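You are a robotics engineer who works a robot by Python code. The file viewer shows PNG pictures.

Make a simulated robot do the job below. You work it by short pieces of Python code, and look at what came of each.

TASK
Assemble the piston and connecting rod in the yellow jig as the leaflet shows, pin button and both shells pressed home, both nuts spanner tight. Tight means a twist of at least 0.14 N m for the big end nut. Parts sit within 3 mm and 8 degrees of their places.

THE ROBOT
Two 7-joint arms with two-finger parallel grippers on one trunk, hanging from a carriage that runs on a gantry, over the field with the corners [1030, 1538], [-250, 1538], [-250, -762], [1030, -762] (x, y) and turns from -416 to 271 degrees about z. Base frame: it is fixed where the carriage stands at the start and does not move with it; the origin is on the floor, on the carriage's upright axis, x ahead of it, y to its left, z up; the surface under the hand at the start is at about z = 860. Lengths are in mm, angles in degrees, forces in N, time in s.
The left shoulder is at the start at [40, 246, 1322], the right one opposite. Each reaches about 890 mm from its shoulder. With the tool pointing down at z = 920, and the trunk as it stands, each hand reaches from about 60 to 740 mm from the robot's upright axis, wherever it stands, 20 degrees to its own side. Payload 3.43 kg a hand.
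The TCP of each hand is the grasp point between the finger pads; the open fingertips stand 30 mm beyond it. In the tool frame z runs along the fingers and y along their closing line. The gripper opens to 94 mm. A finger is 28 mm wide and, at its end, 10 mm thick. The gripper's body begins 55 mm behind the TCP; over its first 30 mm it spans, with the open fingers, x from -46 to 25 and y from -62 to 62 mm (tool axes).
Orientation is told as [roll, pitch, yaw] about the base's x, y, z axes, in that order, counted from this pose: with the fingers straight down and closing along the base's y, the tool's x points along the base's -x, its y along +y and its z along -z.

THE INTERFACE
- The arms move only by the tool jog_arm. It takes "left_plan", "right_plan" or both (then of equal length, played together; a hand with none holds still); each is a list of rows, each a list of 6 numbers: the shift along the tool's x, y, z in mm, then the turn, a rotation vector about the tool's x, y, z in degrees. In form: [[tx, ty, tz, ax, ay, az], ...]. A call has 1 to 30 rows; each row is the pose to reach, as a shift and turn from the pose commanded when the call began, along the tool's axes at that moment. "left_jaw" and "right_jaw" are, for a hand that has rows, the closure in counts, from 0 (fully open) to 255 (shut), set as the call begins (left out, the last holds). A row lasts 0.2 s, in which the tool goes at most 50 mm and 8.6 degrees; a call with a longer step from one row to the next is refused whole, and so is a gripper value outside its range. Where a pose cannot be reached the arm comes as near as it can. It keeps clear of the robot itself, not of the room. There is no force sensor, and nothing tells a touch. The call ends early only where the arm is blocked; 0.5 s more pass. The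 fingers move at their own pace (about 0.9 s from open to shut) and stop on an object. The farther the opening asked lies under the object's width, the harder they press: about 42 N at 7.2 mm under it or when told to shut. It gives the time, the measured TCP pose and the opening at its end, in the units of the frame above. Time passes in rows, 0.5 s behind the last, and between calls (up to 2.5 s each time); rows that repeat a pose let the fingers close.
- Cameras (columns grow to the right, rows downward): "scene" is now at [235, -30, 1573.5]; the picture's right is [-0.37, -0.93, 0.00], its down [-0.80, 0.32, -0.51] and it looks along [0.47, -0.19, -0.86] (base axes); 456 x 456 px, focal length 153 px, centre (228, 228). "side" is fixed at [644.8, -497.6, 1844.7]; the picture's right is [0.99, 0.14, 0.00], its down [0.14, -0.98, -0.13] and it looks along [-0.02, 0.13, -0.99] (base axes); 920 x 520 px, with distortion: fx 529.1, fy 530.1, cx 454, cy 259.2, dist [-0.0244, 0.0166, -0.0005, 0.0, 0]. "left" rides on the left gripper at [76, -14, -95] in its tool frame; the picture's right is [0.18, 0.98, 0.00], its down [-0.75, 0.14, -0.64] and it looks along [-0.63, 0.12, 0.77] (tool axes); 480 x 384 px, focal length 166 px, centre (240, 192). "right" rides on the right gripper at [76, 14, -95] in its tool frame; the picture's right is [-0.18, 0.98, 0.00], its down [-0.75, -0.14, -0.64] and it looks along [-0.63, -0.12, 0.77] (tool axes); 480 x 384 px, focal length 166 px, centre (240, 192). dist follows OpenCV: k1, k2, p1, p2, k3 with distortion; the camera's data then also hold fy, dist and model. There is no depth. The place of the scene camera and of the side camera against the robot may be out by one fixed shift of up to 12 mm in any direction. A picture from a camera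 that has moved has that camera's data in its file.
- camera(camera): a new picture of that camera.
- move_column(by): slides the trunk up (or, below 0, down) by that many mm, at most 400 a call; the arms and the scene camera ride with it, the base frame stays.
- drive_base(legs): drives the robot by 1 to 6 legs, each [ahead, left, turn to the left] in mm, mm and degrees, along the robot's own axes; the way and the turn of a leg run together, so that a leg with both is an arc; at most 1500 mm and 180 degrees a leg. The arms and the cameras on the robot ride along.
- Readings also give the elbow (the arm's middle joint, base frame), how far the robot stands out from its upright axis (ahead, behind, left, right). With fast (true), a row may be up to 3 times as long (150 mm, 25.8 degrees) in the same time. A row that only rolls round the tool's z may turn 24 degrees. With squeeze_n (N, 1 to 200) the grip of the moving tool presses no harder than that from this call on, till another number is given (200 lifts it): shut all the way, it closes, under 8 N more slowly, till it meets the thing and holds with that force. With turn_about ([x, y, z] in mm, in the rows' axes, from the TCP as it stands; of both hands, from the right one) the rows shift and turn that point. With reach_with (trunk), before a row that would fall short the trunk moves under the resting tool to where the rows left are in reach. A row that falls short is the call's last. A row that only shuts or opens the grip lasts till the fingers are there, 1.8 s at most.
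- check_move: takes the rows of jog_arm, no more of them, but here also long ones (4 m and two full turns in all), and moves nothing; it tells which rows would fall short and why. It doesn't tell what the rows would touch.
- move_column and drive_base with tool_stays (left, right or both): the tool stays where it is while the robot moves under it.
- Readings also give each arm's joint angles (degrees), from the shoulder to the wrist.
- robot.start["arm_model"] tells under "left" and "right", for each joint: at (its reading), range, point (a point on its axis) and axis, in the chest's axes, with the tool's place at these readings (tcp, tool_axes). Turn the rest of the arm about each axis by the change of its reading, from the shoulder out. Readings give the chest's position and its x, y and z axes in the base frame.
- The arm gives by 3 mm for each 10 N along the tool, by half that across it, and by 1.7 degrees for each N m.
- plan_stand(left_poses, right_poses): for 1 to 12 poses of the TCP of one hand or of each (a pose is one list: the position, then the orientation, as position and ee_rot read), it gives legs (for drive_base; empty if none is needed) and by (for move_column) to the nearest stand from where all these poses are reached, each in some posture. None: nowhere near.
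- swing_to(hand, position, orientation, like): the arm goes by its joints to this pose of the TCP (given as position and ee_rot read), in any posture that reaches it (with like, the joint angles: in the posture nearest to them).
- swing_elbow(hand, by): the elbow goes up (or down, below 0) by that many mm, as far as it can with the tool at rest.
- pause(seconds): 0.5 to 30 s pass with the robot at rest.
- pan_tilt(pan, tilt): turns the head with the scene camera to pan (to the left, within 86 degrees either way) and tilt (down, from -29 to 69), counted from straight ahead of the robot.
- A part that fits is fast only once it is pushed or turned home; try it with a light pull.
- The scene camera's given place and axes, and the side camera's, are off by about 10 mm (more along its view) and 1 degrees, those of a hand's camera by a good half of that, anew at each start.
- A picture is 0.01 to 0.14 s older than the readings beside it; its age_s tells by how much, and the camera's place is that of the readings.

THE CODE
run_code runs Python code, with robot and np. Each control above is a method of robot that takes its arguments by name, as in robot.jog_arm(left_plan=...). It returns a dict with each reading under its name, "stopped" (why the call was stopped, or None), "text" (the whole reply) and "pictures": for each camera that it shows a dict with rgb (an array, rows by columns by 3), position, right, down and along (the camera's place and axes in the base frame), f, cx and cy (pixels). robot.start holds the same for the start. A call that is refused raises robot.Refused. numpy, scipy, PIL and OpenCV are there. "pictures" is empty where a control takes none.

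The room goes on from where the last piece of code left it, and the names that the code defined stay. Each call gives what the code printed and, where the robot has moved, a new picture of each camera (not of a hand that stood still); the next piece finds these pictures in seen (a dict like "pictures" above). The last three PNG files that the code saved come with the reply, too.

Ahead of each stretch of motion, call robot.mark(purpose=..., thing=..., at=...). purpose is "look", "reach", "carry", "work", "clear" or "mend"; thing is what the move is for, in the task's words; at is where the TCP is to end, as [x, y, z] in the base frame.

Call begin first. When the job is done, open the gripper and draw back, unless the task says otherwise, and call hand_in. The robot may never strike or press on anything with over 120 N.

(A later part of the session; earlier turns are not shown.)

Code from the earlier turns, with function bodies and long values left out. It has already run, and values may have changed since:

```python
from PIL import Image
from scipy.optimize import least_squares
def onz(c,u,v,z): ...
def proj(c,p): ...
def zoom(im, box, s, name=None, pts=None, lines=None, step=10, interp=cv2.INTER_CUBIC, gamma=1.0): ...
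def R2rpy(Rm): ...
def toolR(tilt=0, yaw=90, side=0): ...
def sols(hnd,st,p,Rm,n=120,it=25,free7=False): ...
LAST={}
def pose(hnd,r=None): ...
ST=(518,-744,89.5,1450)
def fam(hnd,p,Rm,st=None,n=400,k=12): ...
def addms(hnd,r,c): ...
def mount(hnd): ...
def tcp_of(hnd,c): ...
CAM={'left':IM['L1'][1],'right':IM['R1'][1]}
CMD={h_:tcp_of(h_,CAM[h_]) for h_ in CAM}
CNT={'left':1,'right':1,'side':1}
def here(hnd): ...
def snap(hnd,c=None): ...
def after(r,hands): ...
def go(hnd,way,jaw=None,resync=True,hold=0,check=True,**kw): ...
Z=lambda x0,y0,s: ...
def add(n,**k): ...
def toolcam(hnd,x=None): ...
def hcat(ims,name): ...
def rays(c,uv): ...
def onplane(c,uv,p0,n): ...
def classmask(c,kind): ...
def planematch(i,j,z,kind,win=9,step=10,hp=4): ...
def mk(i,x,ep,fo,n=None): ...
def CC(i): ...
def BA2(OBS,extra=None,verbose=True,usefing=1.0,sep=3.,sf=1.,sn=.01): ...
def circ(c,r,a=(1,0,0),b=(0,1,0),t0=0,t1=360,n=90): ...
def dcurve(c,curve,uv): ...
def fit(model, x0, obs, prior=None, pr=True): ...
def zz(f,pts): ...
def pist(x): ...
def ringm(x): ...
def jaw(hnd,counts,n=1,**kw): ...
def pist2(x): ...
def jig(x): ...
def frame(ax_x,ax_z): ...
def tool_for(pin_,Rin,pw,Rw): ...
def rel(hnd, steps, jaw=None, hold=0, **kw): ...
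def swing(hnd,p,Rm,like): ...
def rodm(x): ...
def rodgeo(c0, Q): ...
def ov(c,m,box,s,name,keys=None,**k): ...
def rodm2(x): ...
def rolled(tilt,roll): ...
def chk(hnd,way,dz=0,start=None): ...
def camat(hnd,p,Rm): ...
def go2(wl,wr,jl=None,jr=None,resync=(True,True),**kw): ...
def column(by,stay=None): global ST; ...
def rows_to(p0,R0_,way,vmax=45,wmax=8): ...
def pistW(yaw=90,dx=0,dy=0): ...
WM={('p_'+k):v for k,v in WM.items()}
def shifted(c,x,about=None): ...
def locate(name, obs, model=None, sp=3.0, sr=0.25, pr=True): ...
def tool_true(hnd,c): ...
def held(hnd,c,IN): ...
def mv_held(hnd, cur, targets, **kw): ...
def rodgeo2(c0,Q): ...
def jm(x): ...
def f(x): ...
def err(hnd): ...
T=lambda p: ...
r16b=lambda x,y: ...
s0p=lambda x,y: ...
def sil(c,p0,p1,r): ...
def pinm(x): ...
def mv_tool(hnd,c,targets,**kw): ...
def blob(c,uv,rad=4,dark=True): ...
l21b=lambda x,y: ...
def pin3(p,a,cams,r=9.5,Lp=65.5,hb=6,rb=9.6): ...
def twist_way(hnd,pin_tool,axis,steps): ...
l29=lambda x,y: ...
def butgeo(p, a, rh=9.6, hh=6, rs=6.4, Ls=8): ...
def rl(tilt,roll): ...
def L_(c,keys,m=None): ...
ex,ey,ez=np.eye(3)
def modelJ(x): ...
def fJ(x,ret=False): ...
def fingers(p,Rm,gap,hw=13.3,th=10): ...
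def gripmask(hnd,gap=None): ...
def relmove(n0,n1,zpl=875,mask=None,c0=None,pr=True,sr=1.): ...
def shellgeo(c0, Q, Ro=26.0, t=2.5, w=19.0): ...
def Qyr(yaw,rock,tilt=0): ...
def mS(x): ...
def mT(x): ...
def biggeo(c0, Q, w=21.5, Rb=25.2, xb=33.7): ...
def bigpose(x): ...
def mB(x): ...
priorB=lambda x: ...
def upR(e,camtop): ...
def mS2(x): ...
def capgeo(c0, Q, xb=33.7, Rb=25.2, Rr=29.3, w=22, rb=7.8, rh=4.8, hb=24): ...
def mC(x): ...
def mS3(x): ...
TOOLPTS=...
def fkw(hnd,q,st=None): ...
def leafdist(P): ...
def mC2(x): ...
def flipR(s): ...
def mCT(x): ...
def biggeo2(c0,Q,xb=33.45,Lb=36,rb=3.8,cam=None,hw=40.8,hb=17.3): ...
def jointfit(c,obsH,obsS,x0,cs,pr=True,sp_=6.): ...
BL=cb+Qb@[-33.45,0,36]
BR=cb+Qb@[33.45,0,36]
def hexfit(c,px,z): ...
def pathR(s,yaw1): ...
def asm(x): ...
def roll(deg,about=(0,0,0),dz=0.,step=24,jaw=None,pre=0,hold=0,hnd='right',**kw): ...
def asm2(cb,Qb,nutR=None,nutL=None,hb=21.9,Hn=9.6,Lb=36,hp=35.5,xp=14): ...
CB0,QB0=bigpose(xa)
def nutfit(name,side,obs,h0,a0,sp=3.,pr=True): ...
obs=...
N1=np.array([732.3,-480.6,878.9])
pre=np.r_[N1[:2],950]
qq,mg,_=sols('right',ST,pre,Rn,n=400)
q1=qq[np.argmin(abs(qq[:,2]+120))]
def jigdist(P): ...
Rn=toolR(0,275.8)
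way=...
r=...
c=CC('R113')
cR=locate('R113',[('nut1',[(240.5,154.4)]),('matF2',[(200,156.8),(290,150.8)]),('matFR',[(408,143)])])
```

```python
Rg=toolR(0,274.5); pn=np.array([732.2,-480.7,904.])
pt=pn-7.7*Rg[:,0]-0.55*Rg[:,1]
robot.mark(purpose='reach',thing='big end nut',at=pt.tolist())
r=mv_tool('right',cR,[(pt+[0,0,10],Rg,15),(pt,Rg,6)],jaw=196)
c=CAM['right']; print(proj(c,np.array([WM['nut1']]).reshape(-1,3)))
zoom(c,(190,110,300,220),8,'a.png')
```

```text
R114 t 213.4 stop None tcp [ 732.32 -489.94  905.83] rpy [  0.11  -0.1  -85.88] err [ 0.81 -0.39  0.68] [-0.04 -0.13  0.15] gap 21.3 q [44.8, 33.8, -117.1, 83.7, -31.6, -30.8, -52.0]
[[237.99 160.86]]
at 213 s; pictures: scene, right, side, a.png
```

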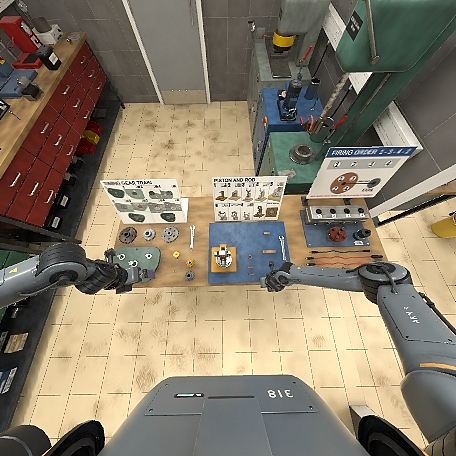

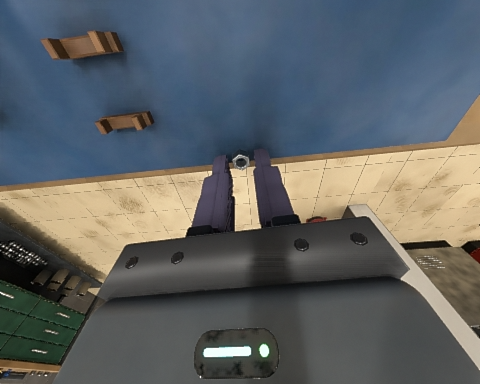

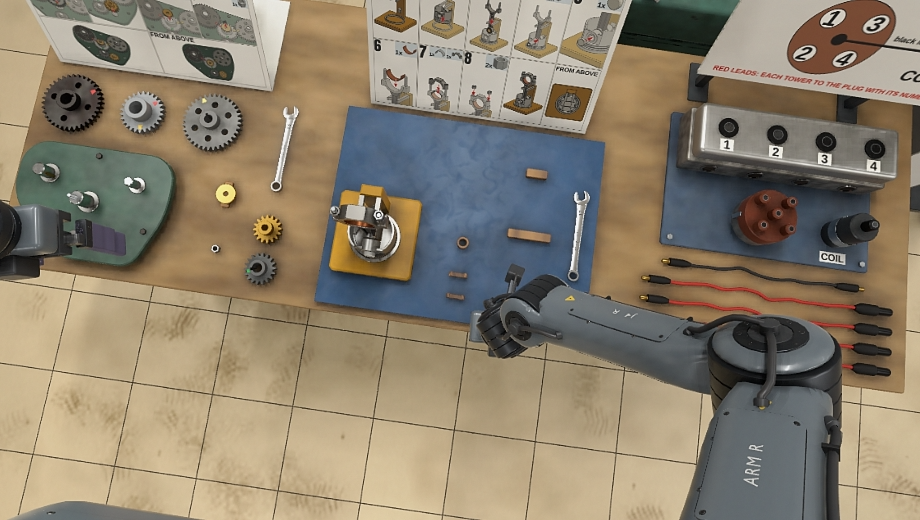

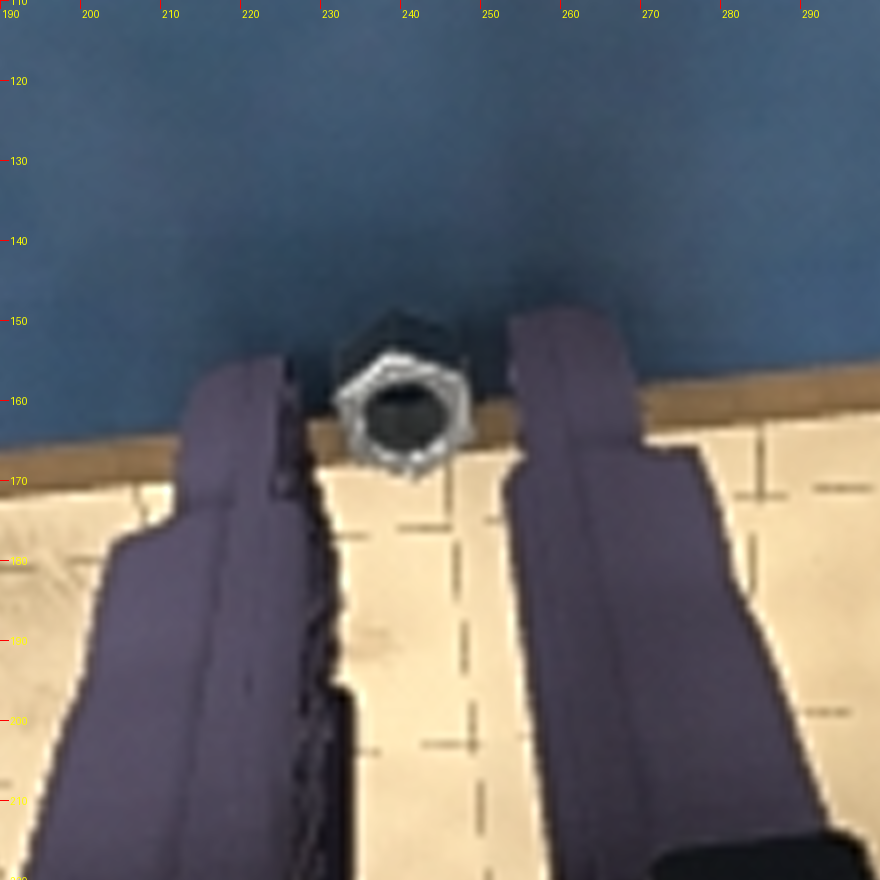

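```python
tcR_=toolcam('right')
f=Z(190,110,8)
hx=zz(f,[(397,352),(461,372),(472,440),(412,478),(348,457),(335,393)])
print(hexfit(tcR_,hx,25.1))
print(onz(tcR_,*f(405,415),25.1))
c1,d=relmove('R113','R114',zpl=869.2,c0=cR)
c2=locate('R114',[('nut1',[f(404,415)]),('matF2',[f(100,437),f(800,366)])])
print(tool_true('right',c2)[0])
```

```text
(array([ 7.76,  0.08, 25.1 ]), np.float64(7.332449326098444), np.float64(1.922495474861656))
[ 7.92  0.2  25.1 ]
cam moved [ 1.96  0.46 -3.5  -0.12  0.2  -2.48] tcp moved [-1.61  0.43 -3.32] n 146 med 2.49
R114 shift [ 0.22  1.88 -0.97  0.03 -0.01 -0.01] sd [0.65 1.76 2.92 0.25 0.23 0.21] rms [0.01, 0.01]
[ 732.54 -488.01  904.82]
at 213 s; pictures: none, as the robot has not moved
```

```python
r=jaw('right',255,squeeze_n=25)
c=CAM['right']
zoom(c,(200,120,280,200),10,'a.png')
print(BL,BR)
Rl=toolR(0,260); NI=np.array([7.8,0.3,25.1])
pl=np.r_[BL[:2],0]-Rl@np.r_[NI[:2],0]; pl[2]=1136
p0=CMD['right'][0]
way=[(p0+[0,0,40],CMD['right'][1],25),(np.array([690,-455,1090.]),toolR(0,270),45),(np.array([610,-410,1160.]),toolR(0,266),45),(pl+[20,-10,24],Rl,45),(pl,Rl,15)]
print(pl,chk('right',way))
```

```text
R115 t 214.3 stop None tcp [ 732.5  -490.03  905.83] rpy [  0.11  -0.1  -85.9 ] err [ 0.99 -0.49  0.68] [-0.04 -0.13  0.14] gap 12.3 q [44.8, 33.8, -117.1, 83.7, -31.6, -30.8, -52.0]
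[ 460.94 -354.98 1091.84] [ 527.84 -354.83 1092.44]
[ 459.29 -362.6  1136.  ] (5, 'every row is in reach')
at 214 s; pictures: scene, right, side, a.png
```

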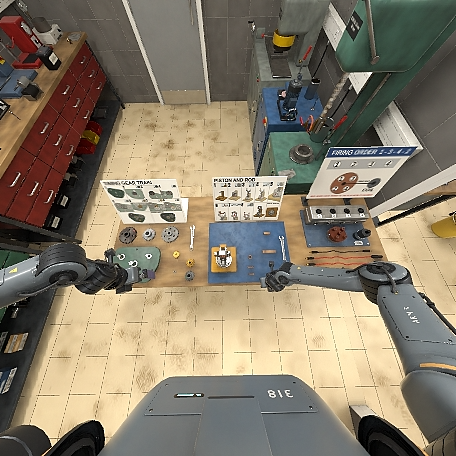

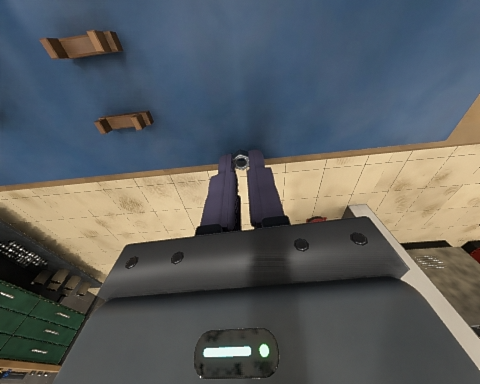

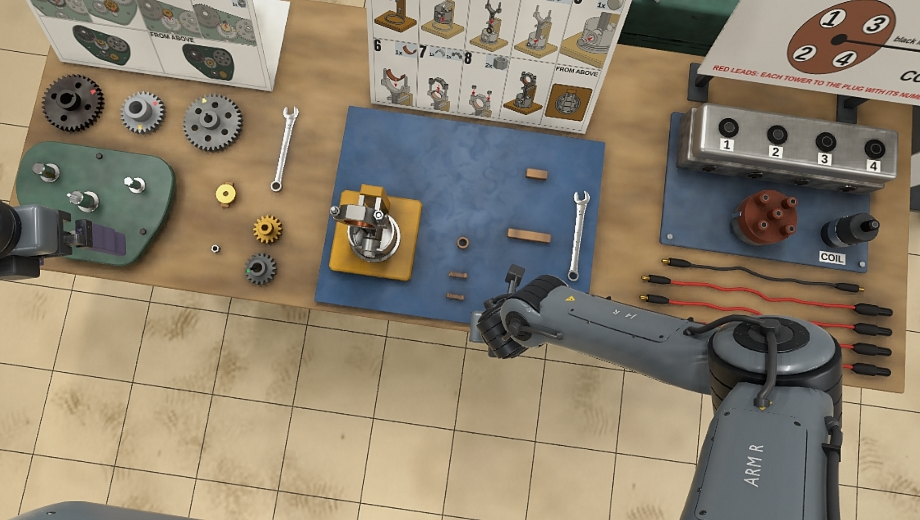

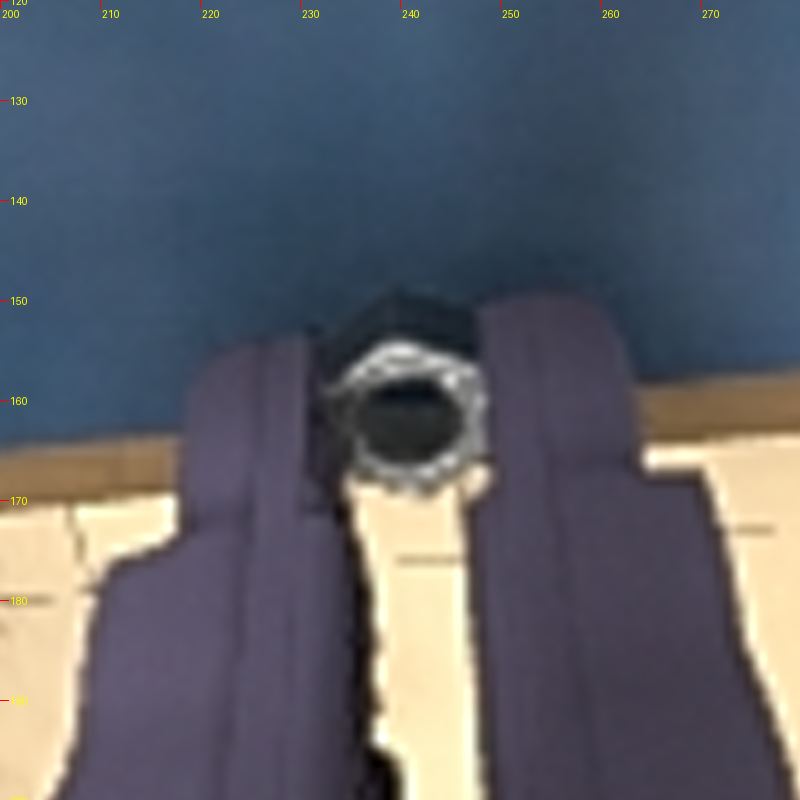

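```python
robot.mark(purpose='carry',thing='big end nut',at=[459.3,-362.6,1118.])
r=go('right',way,resync=False)
c=CAM['right']
m=asm2(CB0,QB0,nutR=(5.8,15))
zoom(c,(170,100,330,220),6,'a.png')
zoom(c,(170,100,330,220),6,'b.png',lines=[proj(c,m[k]) for k in ['bossL','bossR','padL','padR','padF','padB','hexR','endL','endR','tipcL']])
```

```text
R116 t 217.9 stop None tcp [ 459.48 -363.45 1136.56] rpy [ -0.31   0.09 -99.89] err [ 0.18 -0.85  0.56] [0.14 0.29 0.11] gap 12.3 q [74.5, -2.2, -109.3, 81.9, -69.2, -12.9, 3.9]
at 218 s; pictures: scene, right, side, a.png, b.png
```

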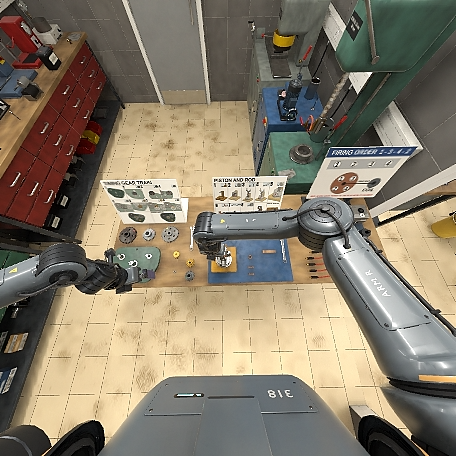

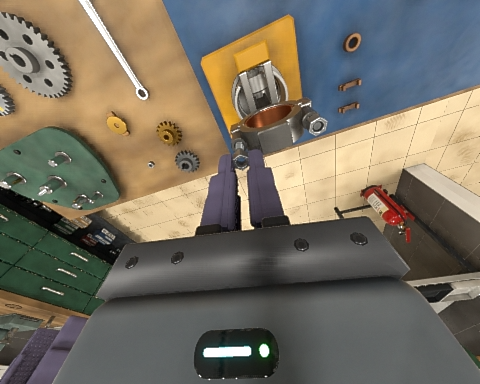

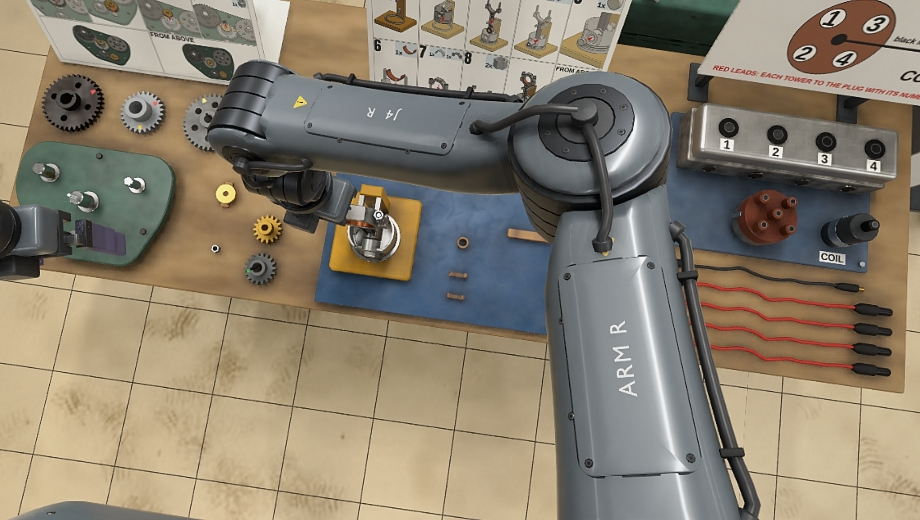

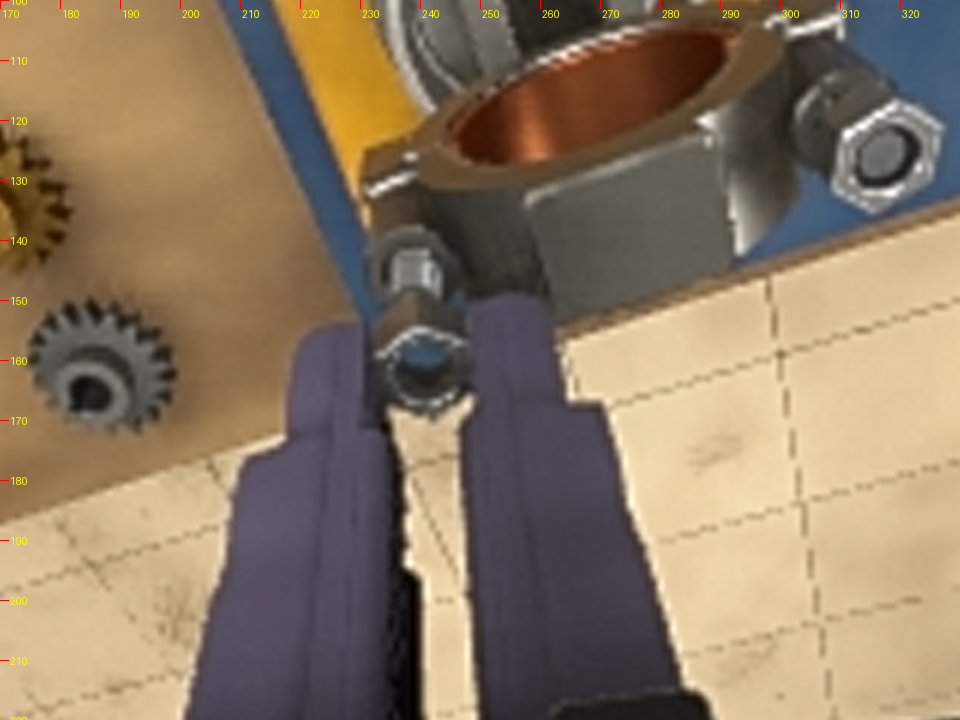

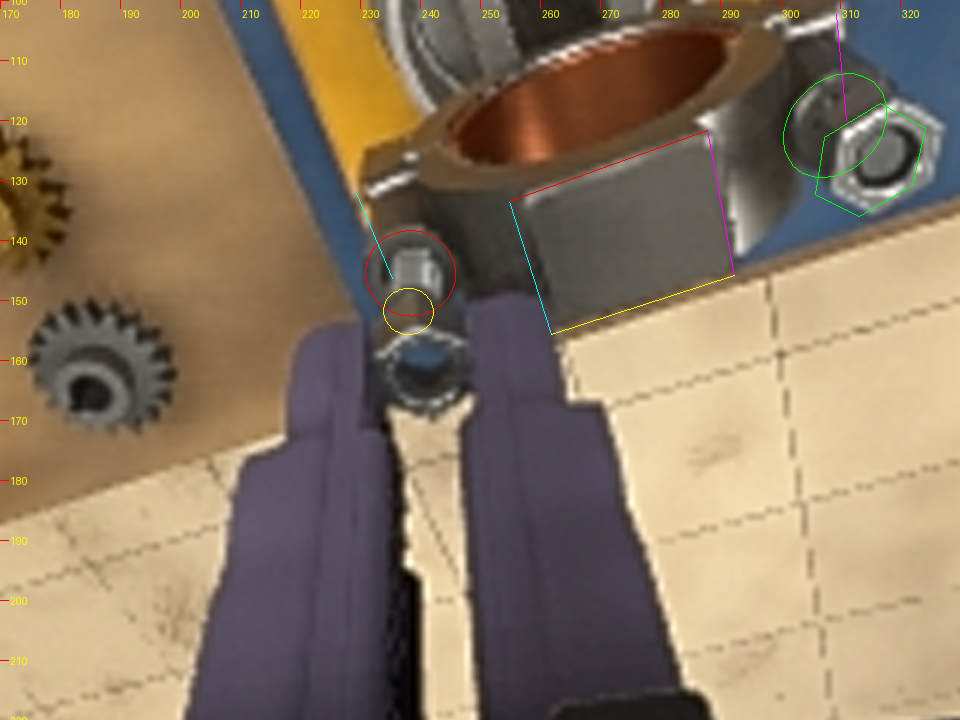

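```python
c=CC('R116')
zoom(c,(222,120,272,175),18,'a.png',step=5,gamma=0.8)
zoom(c,(275,95,335,150),16,'b.png',step=5,gamma=0.8)
```

```text
at 218 s; pictures: a.png, b.png
```

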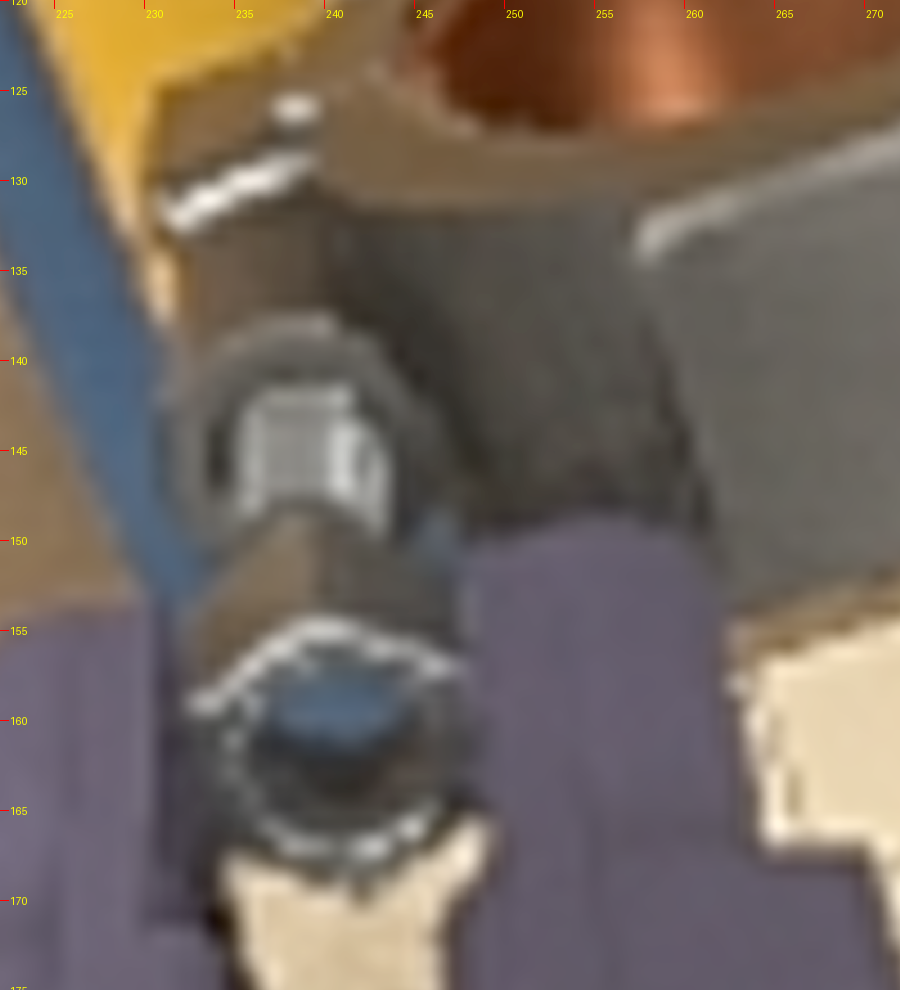

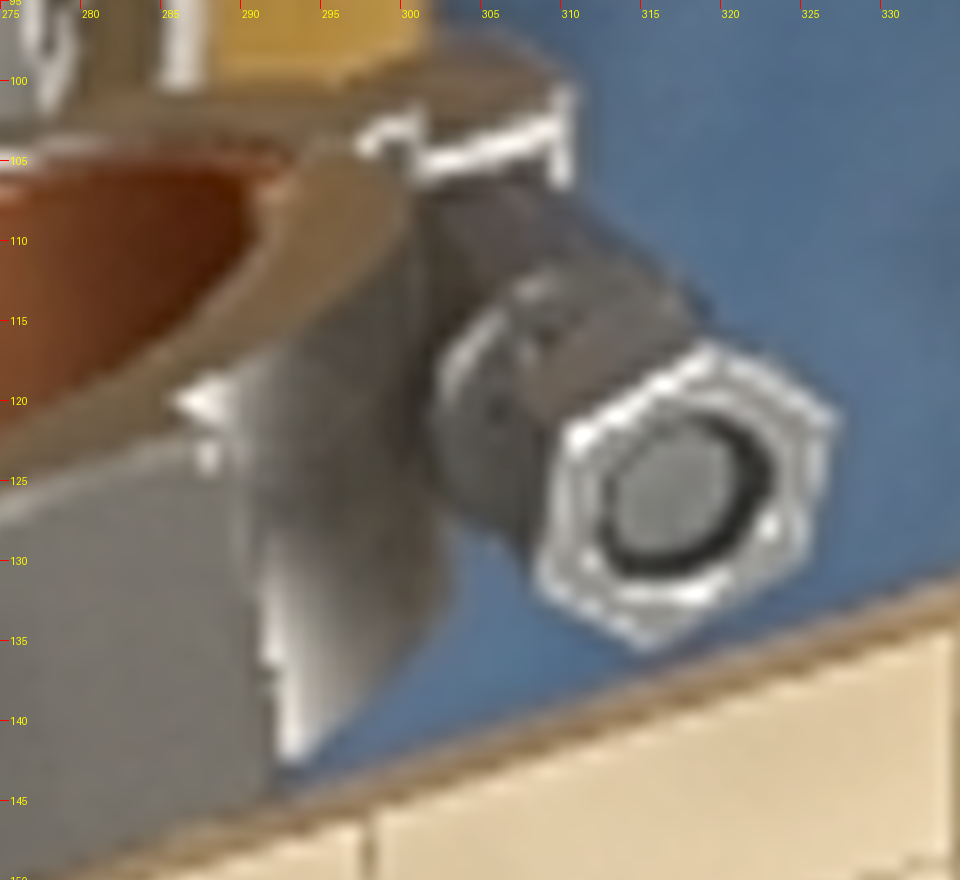

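```python
fa=Z(222,120,18); fb=Z(275,95,16)
obs=[('bossL',zz(fa,[(172,420),(190,360),(240,322),(300,313),(365,335),(415,385),(443,450),(185,510)])),
 ('boltL_base',zz(fa,[(300,384),(255,398),(345,392)])),
 ('bossR',zz(fb,[(432,420),(442,360),(480,305),(530,272),(450,495),(490,530)])),
 ('hexR',zz(fb,[(712,343),(840,412),(808,560),(652,652),(530,585),(567,428)])),
 ('tipR',[fb(672,487)]),('nutR',[fb(686,497)]),
 ('padL',zz(fa,[(640,255),(680,390),(712,520)])),
 ('padR',zz(fb,[(212,440),(280,770)])),
 ('padB',zz(fa,[(680,213),(880,140)])+zz(fb,[(20,497),(170,438)]))]
def asm3(**kw):
    m=asm2(CB0,QB0,**kw); T=lambda p:np.array(p,float)@QB0.T+CB0
    for sx,k in ((1,'R'),(-1,'L')): m['bolt%s_base'%k]=T(circ(np.array([sx*33.45,0,21.9]),3.9,ex,ey))
    return m
def nutfit2(name,obs,nR=None,nL=None,sp=3.,sr=.6,pr=True):
    c=CC(name); x0=np.r_[np.zeros(6),nR or (0,0),nL or (0,0)]
    def parts(x): return shifted(c,x[:6]),asm3(nutR=tuple(x[6:8]) if nR else None,nutL=tuple(x[8:10]) if nL else None)
    def f(x):
        c2,m=parts(x); return np.concatenate([dcurve(c2,np.atleast_2d(m[k]),uv)/.3 for k,uv in obs]+[x[:3]/sp,x[3:6]/sr,(x[6:]-x0[6:])/[10,30,10,30]])
    s_=least_squares(f,x0,loss='soft_l1'); c2,m=parts(s_.x)
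    if pr: print(name,s_.x.round(2),'sd',np.sqrt(np.diag(np.linalg.inv(s_.jac.T@s_.jac))).round(2),[(k,round(float(np.sqrt((dcurve(c2,np.atleast_2d(m[k]),uv)**2).mean())),2)) for k,uv in obs])
    return s_.x,c2,m
x,c2,m=nutfit2('R116',obs,nR=(5.8,15))
p,Rm=tool_true('right',c2); print(p,R2rpy(Rm))
print('nut in tool',onz(tcR_,*fa(332,748),25.1), hexfit(tcR_,zz(fa,[(318,618),(462,665),(360,900),(190,705)]),25.1))
NI=onz(tcR_,*fa(334,750),25.1)
print('nut bottom',p+Rm@(NI+[0,0,9.6]),'tip',m['tipL'])
nb=p+Rm@(NI+[0,0,9.6])
zoom(c,(215,95,335,175),8,'b.png',lines=[proj(c2,m[k]) for k in ['bossL','bossR','padL','padR','padF','padB','hexR','boltL_base','tipcL','tipcR']]+[proj(c2,circ(nb,7.5,ex,ey))])
```

```text
R116 [-0.88  2.51 -0.34 -0.64 -0.98 -0.01  7.14 14.1   0.    0.  ] sd [ 1.79  1.57  0.92  0.63  0.58  0.29  0.5   2.87 10.   30.  ] [('bossL', 0.35), ('boltL_base', 0.09), ('bossR', 0.3), ('hexR', 0.32), ('tipR', 0.39), ('nutR', 0.24), ('padL', 0.6), ('padR', 1.75), ('padB', 0.43)]
[ 460.15 -361.96 1136.63] [  0.77  -0.36 -99.9 ]
nut in tool [ 8.23  0.11 25.1 ] (array([ 9.36,  0.34, 25.1 ]), np.float64(6.7770166138386), np.float64(2.316647986333544))
nut bottom [ 462.14 -354.3  1101.89] tip [[ 460.76 -355.18 1091.84]]
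at 218 s; pictures: b.png
```

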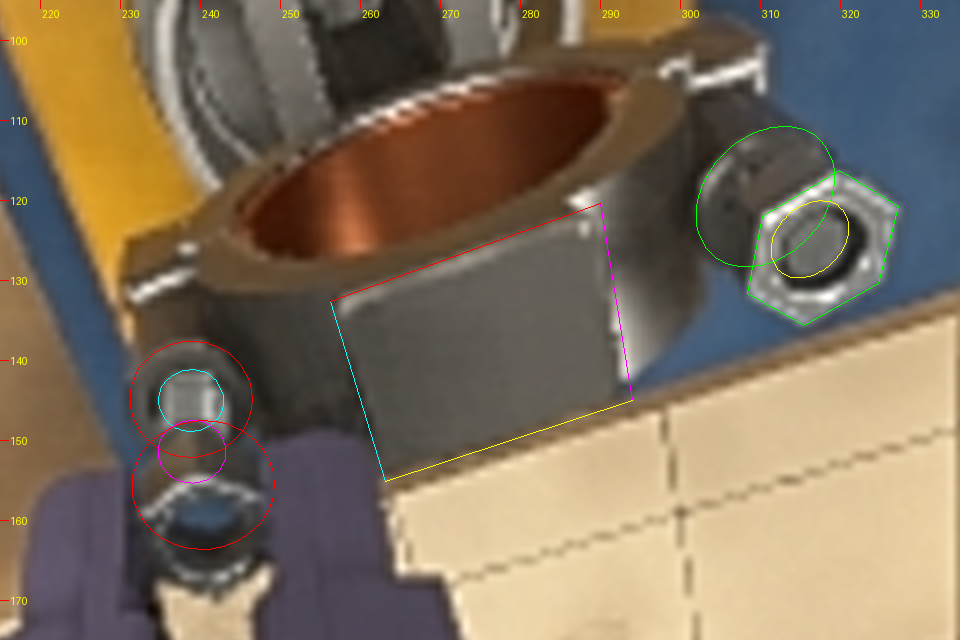

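```python
obs2=[o for o in obs if o[0] not in('padR','padL')]
for sr in (.15,.3,.6):
    x,c2,m=nutfit2('R116',obs2,nR=(5.8,15),sr=sr)
    p,Rm=tool_true('right',c2); nb=p+Rm@(NI+[0,0,9.6]); print(p,R2rpy(Rm),'nut bottom - tip',nb-m['tipL'][0])
    # bolt edge check
    for uv in [fa(232,480),fa(392,480)]:
        P,t=onplane(c2,np.array([uv]),m['tipL'][0],Rm[:,0]); print('  edge y',((P[0]-m['tipL'][0])@Rm[:,1]).round(2),P[0][2].round(1))
```

```text
R116 [ 1.68  0.74 -0.24 -0.04 -0.08 -0.11  6.85 14.18  0.    0.  ] sd [ 0.54  0.44  0.58  0.15  0.17  0.15  0.51  2.49 10.   30.  ] [('bossL', 0.29), ('boltL_base', 0.12), ('bossR', 0.48), ('hexR', 0.22), ('tipR', 0.27), ('nutR', 0.28), ('padB', 0.57)]
[ 461.15 -362.73 1136.34] [ -0.22   0.07 -99.99] nut bottom - tip [1.85 0.47 9.81]
  edge y -3.52 1080.0
  edge y 4.96 1083.3
R116 [ 1.36  1.16 -0.33 -0.19 -0.23 -0.17  6.96 14.06  0.    0.  ] sd [ 1.09  0.89  0.69  0.34  0.35  0.22  0.52  2.51 10.   30.  ] [('bossL', 0.31), ('boltL_base', 0.12), ('bossR', 0.42), ('hexR', 0.23), ('tipR', 0.3), ('nutR', 0.26), ('padB', 0.54)]
[ 461.   -362.53 1136.38] [  -0.05   -0.05 -100.05] nut bottom - tip [1.79 0.58 9.83]
  edge y -3.58 1079.8
  edge y 4.9 1083.2
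R116 [ 0.52  2.34 -0.83 -0.65 -0.54 -0.15  6.94 14.05  0.    0.  ] sd [ 1.75  1.6   0.96  0.64  0.56  0.29  0.5   2.6  10.   30.  ] [('bossL', 0.32), ('boltL_base', 0.12), ('bossR', 0.37), ('hexR', 0.27), ('tipR', 0.3), ('nutR', 0.24), ('padB', 0.43)]
[ 460.67 -362.09 1136.33] [   0.34   -0.46 -100.04] nut bottom - tip [1.65 0.74 9.72]
  edge y -3.7 1079.6
  edge y 4.79 1082.9
at 218 s; pictures: none, as the robot has not moved
```

```python
r=rel('right',[((-1.4,-0.5,-5),5),((-1.4,-0.5,-9),3)])
c=CAM['right']
zoom(c,(222,120,272,175),18,'a.png',step=5,gamma=0.8)
zoom(c,(280,95,340,150),16,'b.png',step=5,gamma=0.8)
```

```text
R117 t 219.1 stop None tcp [ 456.71 -363.26 1128.14] rpy [ -0.23   0.08 -99.97] err [-1.18 -0.16  1.14] [0.12 0.21 0.03] gap 12.3 q [73.6, -2.8, -109.9, 80.3, -68.3, -13.2, 3.0]
at 219 s; pictures: scene, right, side, a.png, b.png
```

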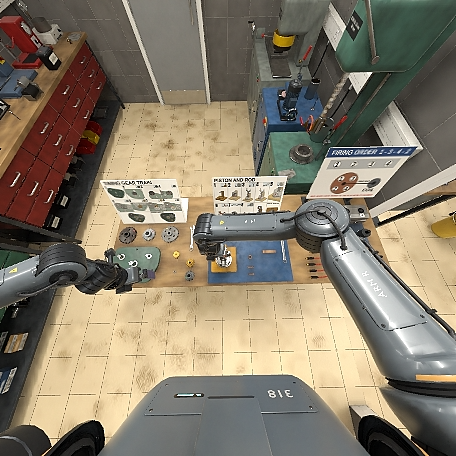

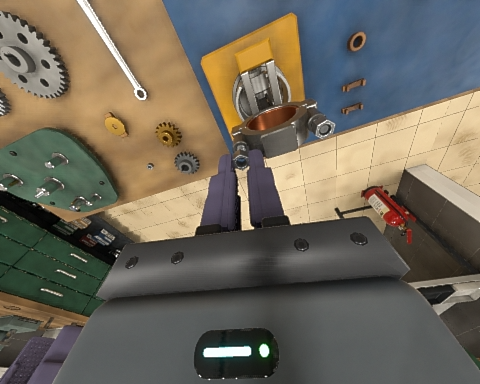

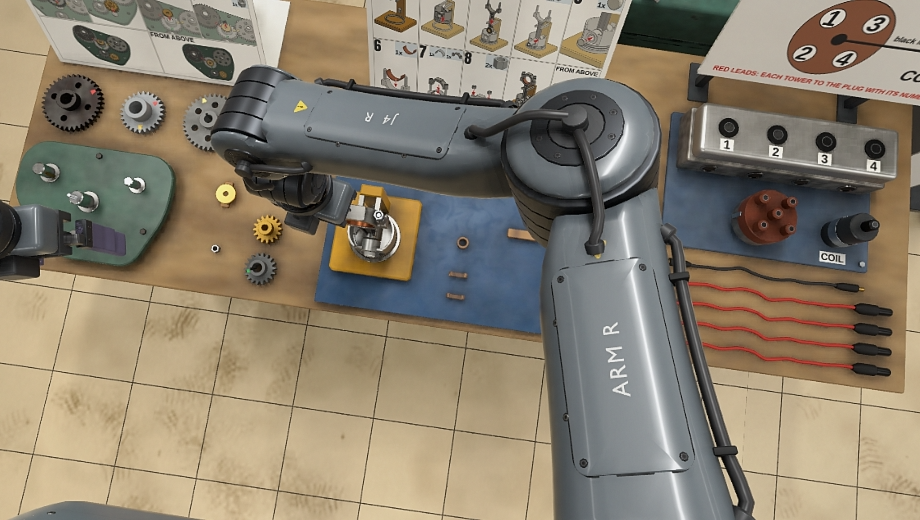

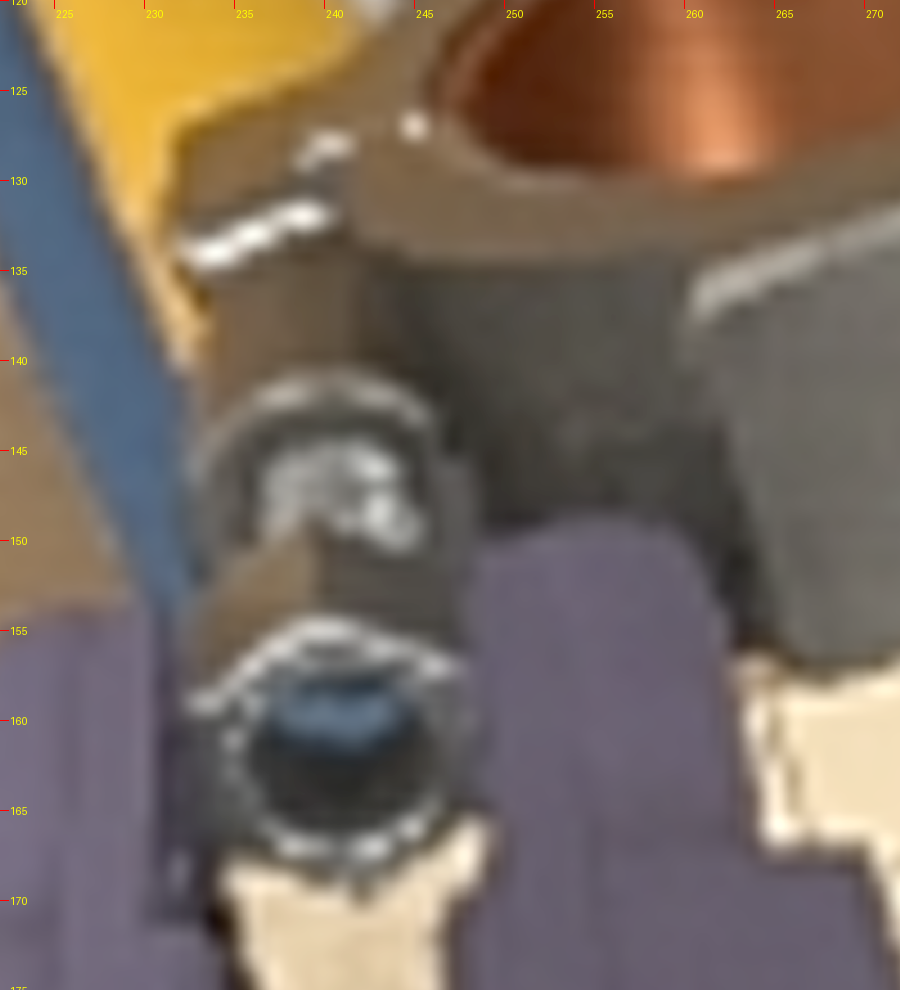

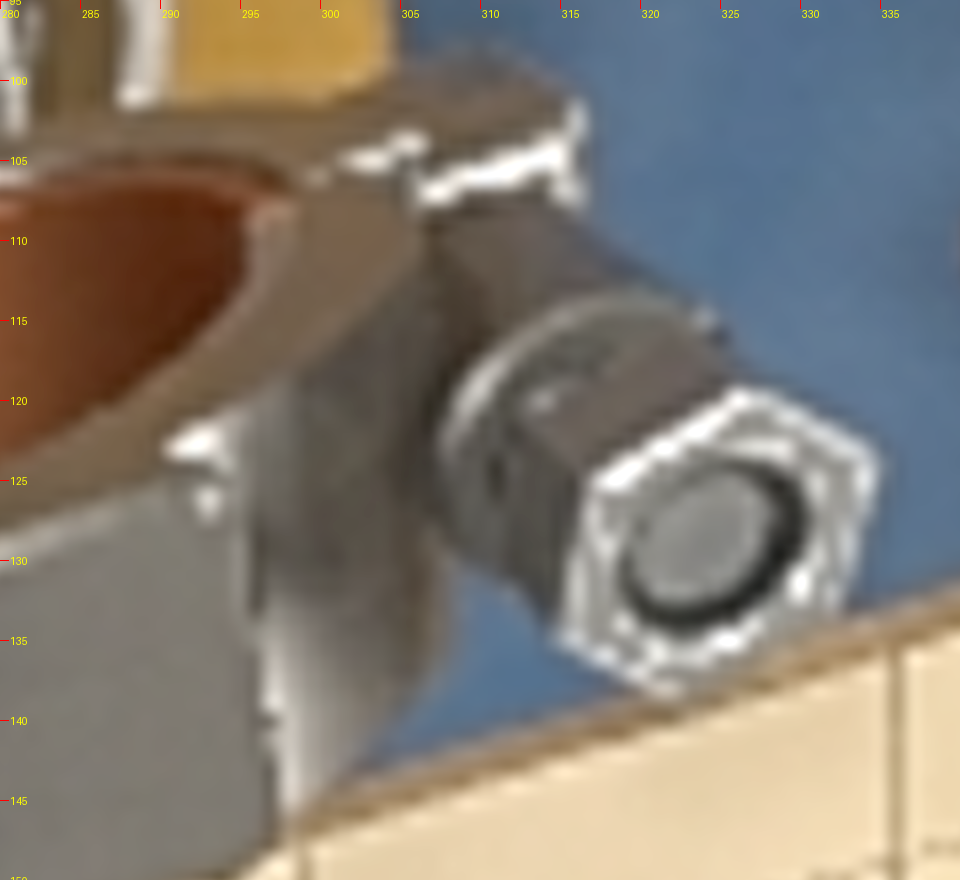

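```python
fa=Z(222,120,18); fb=Z(280,95,16)
obs=[('bossL',zz(fa,[(195,480),(215,420),(270,380),(335,370),(405,385),(455,440),(478,510)])),
 ('boltL_base',zz(fa,[(335,440),(280,455),(390,455),(258,500),(420,520)])),
 ('bossR',zz(fb,[(432,460),(450,390),(500,335),(560,300),(640,290),(450,540),(490,575)])),
 ('hexR',zz(fb,[(745,388),(885,458),(835,612),(665,698),(555,640),(592,478)])),
 ('tipR',[fb(700,535)]),('nutR',[fb(715,545)]),
 ('padB',zz(fa,[(730,270),(880,208)])+zz(fb,[(20,540),(160,485)]))]
for sr in (.15,.4):
    x,c2,m=nutfit2('R117',obs,nR=(5.8,15),sr=sr)
    p,Rm=tool_true('right',c2); nb=p+Rm@(NI+[0,0,9.6]); print(p,R2rpy(Rm),'nut bottom - tip',nb-m['tipL'][0])
```

```text
R117 [ 2.42  0.51 -0.39 -0.04 -0.07  0.03  7.24 14.68  0.    0.  ] sd [ 0.48  0.41  0.57  0.15  0.17  0.12  0.47  2.15 10.   30.  ] [('bossL', 0.22), ('boltL_base', 0.28), ('bossR', 0.46), ('hexR', 0.21), ('tipR', 0.45), ('nutR', 0.36), ('padB', 0.54)]
[ 459.29 -362.81 1127.76] [ -0.15   0.06 -99.94] nut bottom - tip [0.02 0.38 1.22]
R117 [ 0.78  0.91 -0.64 -0.21 -0.64  0.23  7.2  14.47  0.    0.  ] sd [ 1.64  0.9   0.71  0.38  0.56  0.26  0.49  2.13 10.   30.  ] [('bossL', 0.22), ('boltL_base', 0.28), ('bossR', 0.41), ('hexR', 0.19), ('tipR', 0.44), ('nutR', 0.31), ('padB', 0.5)]
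[ 458.8  -362.78 1127.51] [  0.44  -0.02 -99.73] nut bottom - tip [-0.15  0.31  0.96]
at 219 s; pictures: none, as the robot has not moved
```

```python
r=rel('right',[((0.1,-0.3,-4),2),((0.1,-0.3,-10),2)])
c=CAM['right']
zoom(c,(222,120,272,175),18,'a.png',step=5,gamma=0.8)
zoom(c,(285,95,345,150),16,'b.png',step=5,gamma=0.8)
```

```text
R118 t 220.6 stop None tcp [ 457.2  -364.65 1118.03] rpy [ -0.09   0.3  -99.98] err [-0.79 -1.24  1.03] [0.31 0.04 0.02] gap 12.3 q [73.3, -3.5, -111.6, 79.3, -66.8, -12.9, 2.9]
at 221 s; pictures: scene, right, side, a.png, b.png
```

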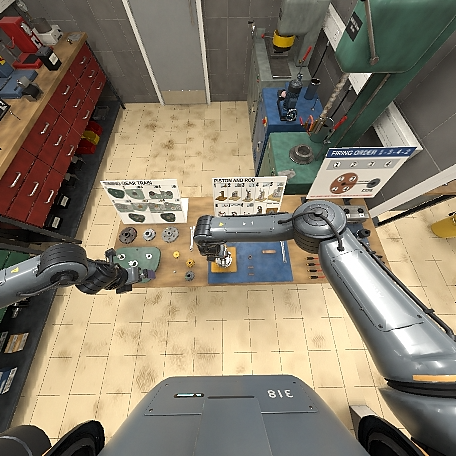

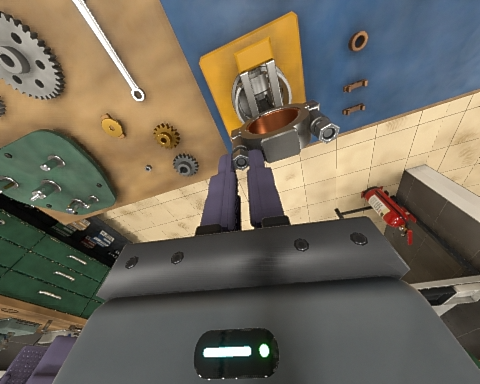

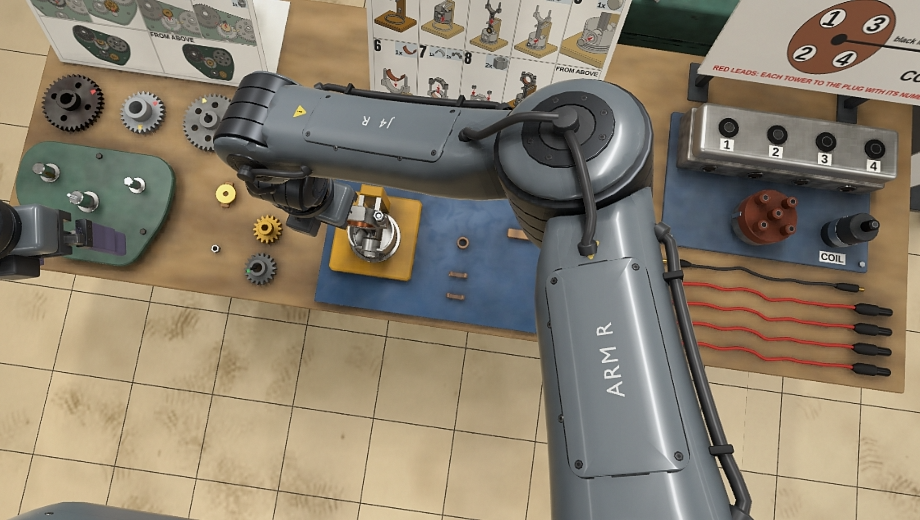

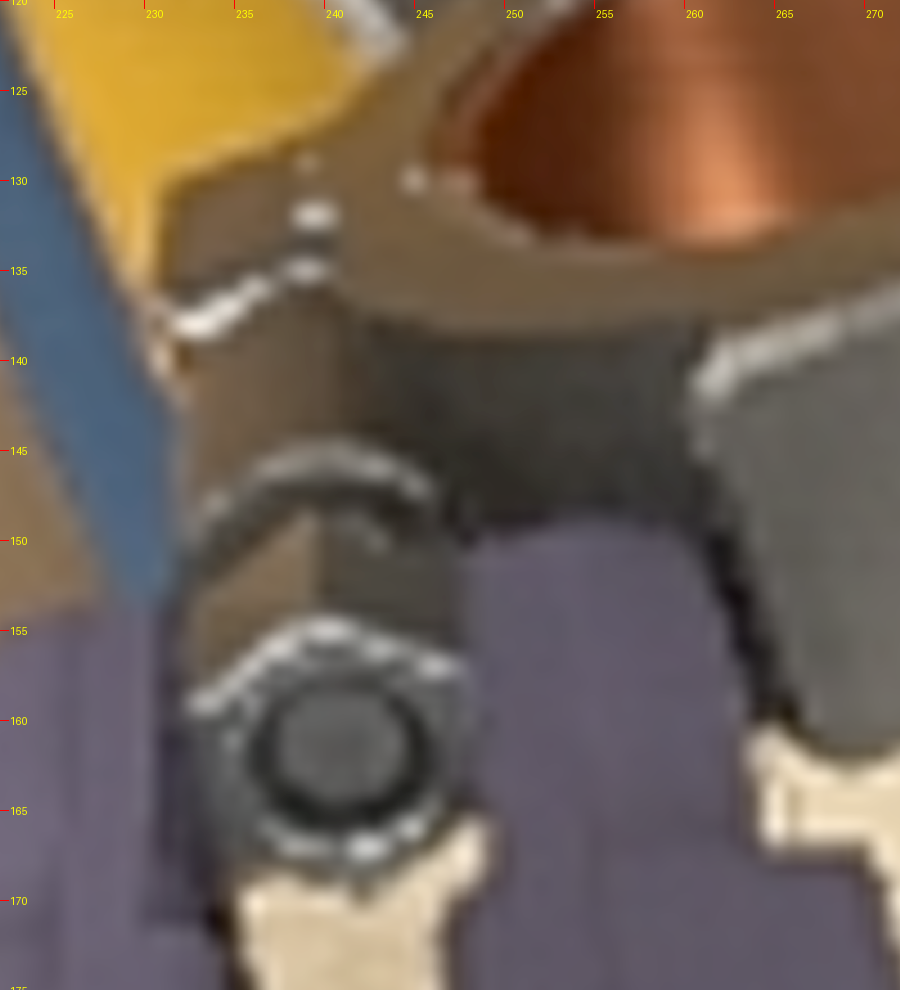

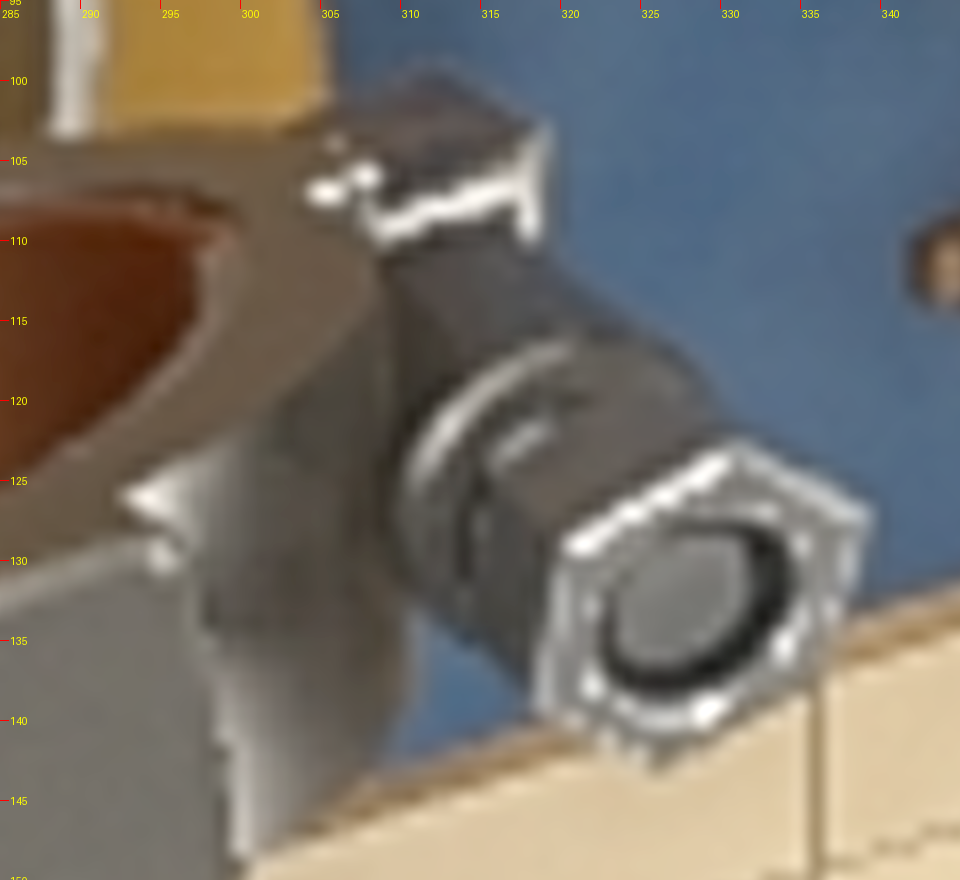

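```python
fa=Z(222,120,18); fb=Z(285,95,16)
obs=[('bossL',zz(fa,[(175,580),(200,510),(260,455),(335,440),(400,460),(445,500)])),
 ('tipL',[fa(338,737)]),('nutL',[fa(338,750)]),
 ('bossR',zz(fb,[(397,500),(415,440),(460,385),(520,345),(590,332),(402,570),(440,615)])),
 ('hexR',zz(fb,[(738,440),(878,515),(832,672),(655,775),(530,712),(566,538)])),
 ('tipR',[fb(683,597)]),('nutR',[fb(698,607)]),
 ('padB',zz(fa,[(730,345),(880,285)])+zz(fb,[(20,585),(130,540)]))]
for sr in (.15,.4):
    x,c2,m=nutfit2('R118',obs,nR=(5.8,15),nL=(5.5,20),sr=sr)
    p,Rm=tool_true('right',c2); nb=p+Rm@(NI+[0,0,9.6]); print(p,R2rpy(Rm),'nut bottom - tip',nb-m['tipL'][0],'h',nb[2]-m['bossL'][:,2].mean())
c1,d=relmove('R117','R118',zpl=865)
```

```text
R118 [ 2.09  1.72  1.36 -0.07 -0.2  -0.11  7.4  14.9   6.38 20.  ] sd [ 0.73  0.41  0.53  0.17  0.27  0.16  0.45  1.65  0.58 30.  ] [('bossL', 0.18), ('tipL', 0.5), ('nutL', 0.4), ('bossR', 0.46), ('hexR', 0.15), ('tipR', 0.58), ('nutR', 0.33), ('padB', 0.58)]
[ 459.46 -362.98 1119.4 ] [   0.12    0.27 -100.09] nut bottom - tip [ 0.4   0.3  -7.11] h 6.98718481453443
R118 [ 0.36  2.71  0.92 -0.49 -0.9  -0.01  7.58 14.83  6.17 20.  ] sd [ 1.39  1.09  0.75  0.5   0.5   0.25  0.43  1.83  0.59 30.  ] [('bossL', 0.22), ('tipL', 0.32), ('nutL', 0.23), ('bossR', 0.28), ('hexR', 0.21), ('tipR', 0.69), ('nutR', 0.31), ('padB', 0.53)]
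[ 458.99 -362.73 1119.21] [  0.88  -0.03 -99.98] nut bottom - tip [ 0.33  0.3  -7.33] h 6.768863219938794
cam moved [-1.83  0.59 -6.   -0.12 -0.48 -0.  ] tcp moved [-1.06  0.4  -6.04] n 185 med 0.26
at 221 s; pictures: none, as the robot has not moved
```

```python
robot.mark(purpose='work',thing='big end nut',at=[459.4,-347.2,1118.])
AB=(8.1,0.1,0)
r=roll(162,about=AB,dz=0.4)
print(r['text'][:300])
c=CAM['right']
zoom(c,(140,100,290,200),6,'a.png',step=10,gamma=0.8)
zoom(c,(222,125,272,175),18,'b.png',step=5,gamma=0.8)
```

```text
Traceback (most recent call last):
  File "code203", line 3, in <module>
    r=roll(162,about=AB,dz=0.4)
  File "code180", line 6, in roll
    r=robot.jog_arm(**a,**kw)
Refused: row 1 steps farther than a row can; nothing moved
at 221 s; pictures: scene, side
```

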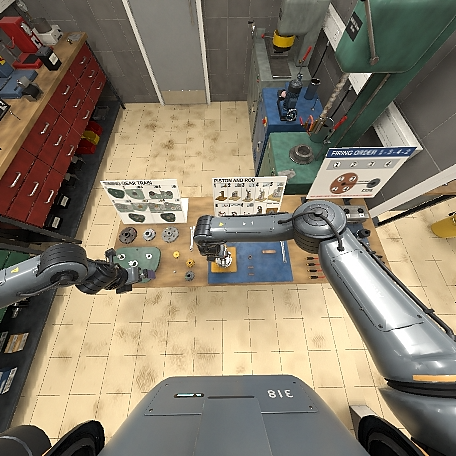

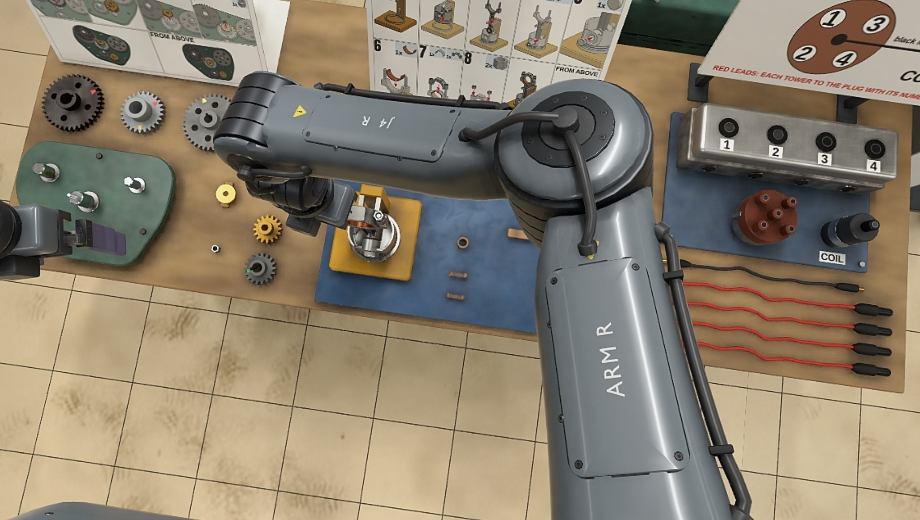

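```python
r=roll(162,about=AB,dz=0.4,step=16.3,fast=True,hold=1)
print(r['text'][:300])
c=CAM['right']
zoom(c,(140,100,290,200),6,'a.png',step=10,gamma=0.8)
zoom(c,(222,125,272,175),18,'b.png',step=5,gamma=0.8)
```

```text
R119 t 222.9 stop None tcp [ 457.67 -347.76 1117.91] rpy [-0.36 -0.09 97.94] err [-0.8  -0.35  1.31] [ 0.14 -0.35 -0.06] gap 12.3 q [65.3, -1.7, -98.8, 73.4, -75.2, -21.5, 155.8]
clock: 222.9
left_position: [170.7, -469.8, 1205.7]
left_ee_rot: [0.0, 0.3, -74.7]
left_finger_gap: 93.7
left_joint angles: [85.5, 79.0, -117.0, 132.5, -66.2, -21.6, -25.0]
left_elbow: [-53.6, -609.6, 1584.5]
right_position: [458.7, -348.1, 1117.2]
right_ee_rot: [-0.3, -0.1, 97.9]
right_finger_gap:
at 223 s; pictures: scene, right, side, a.png, b.png
```

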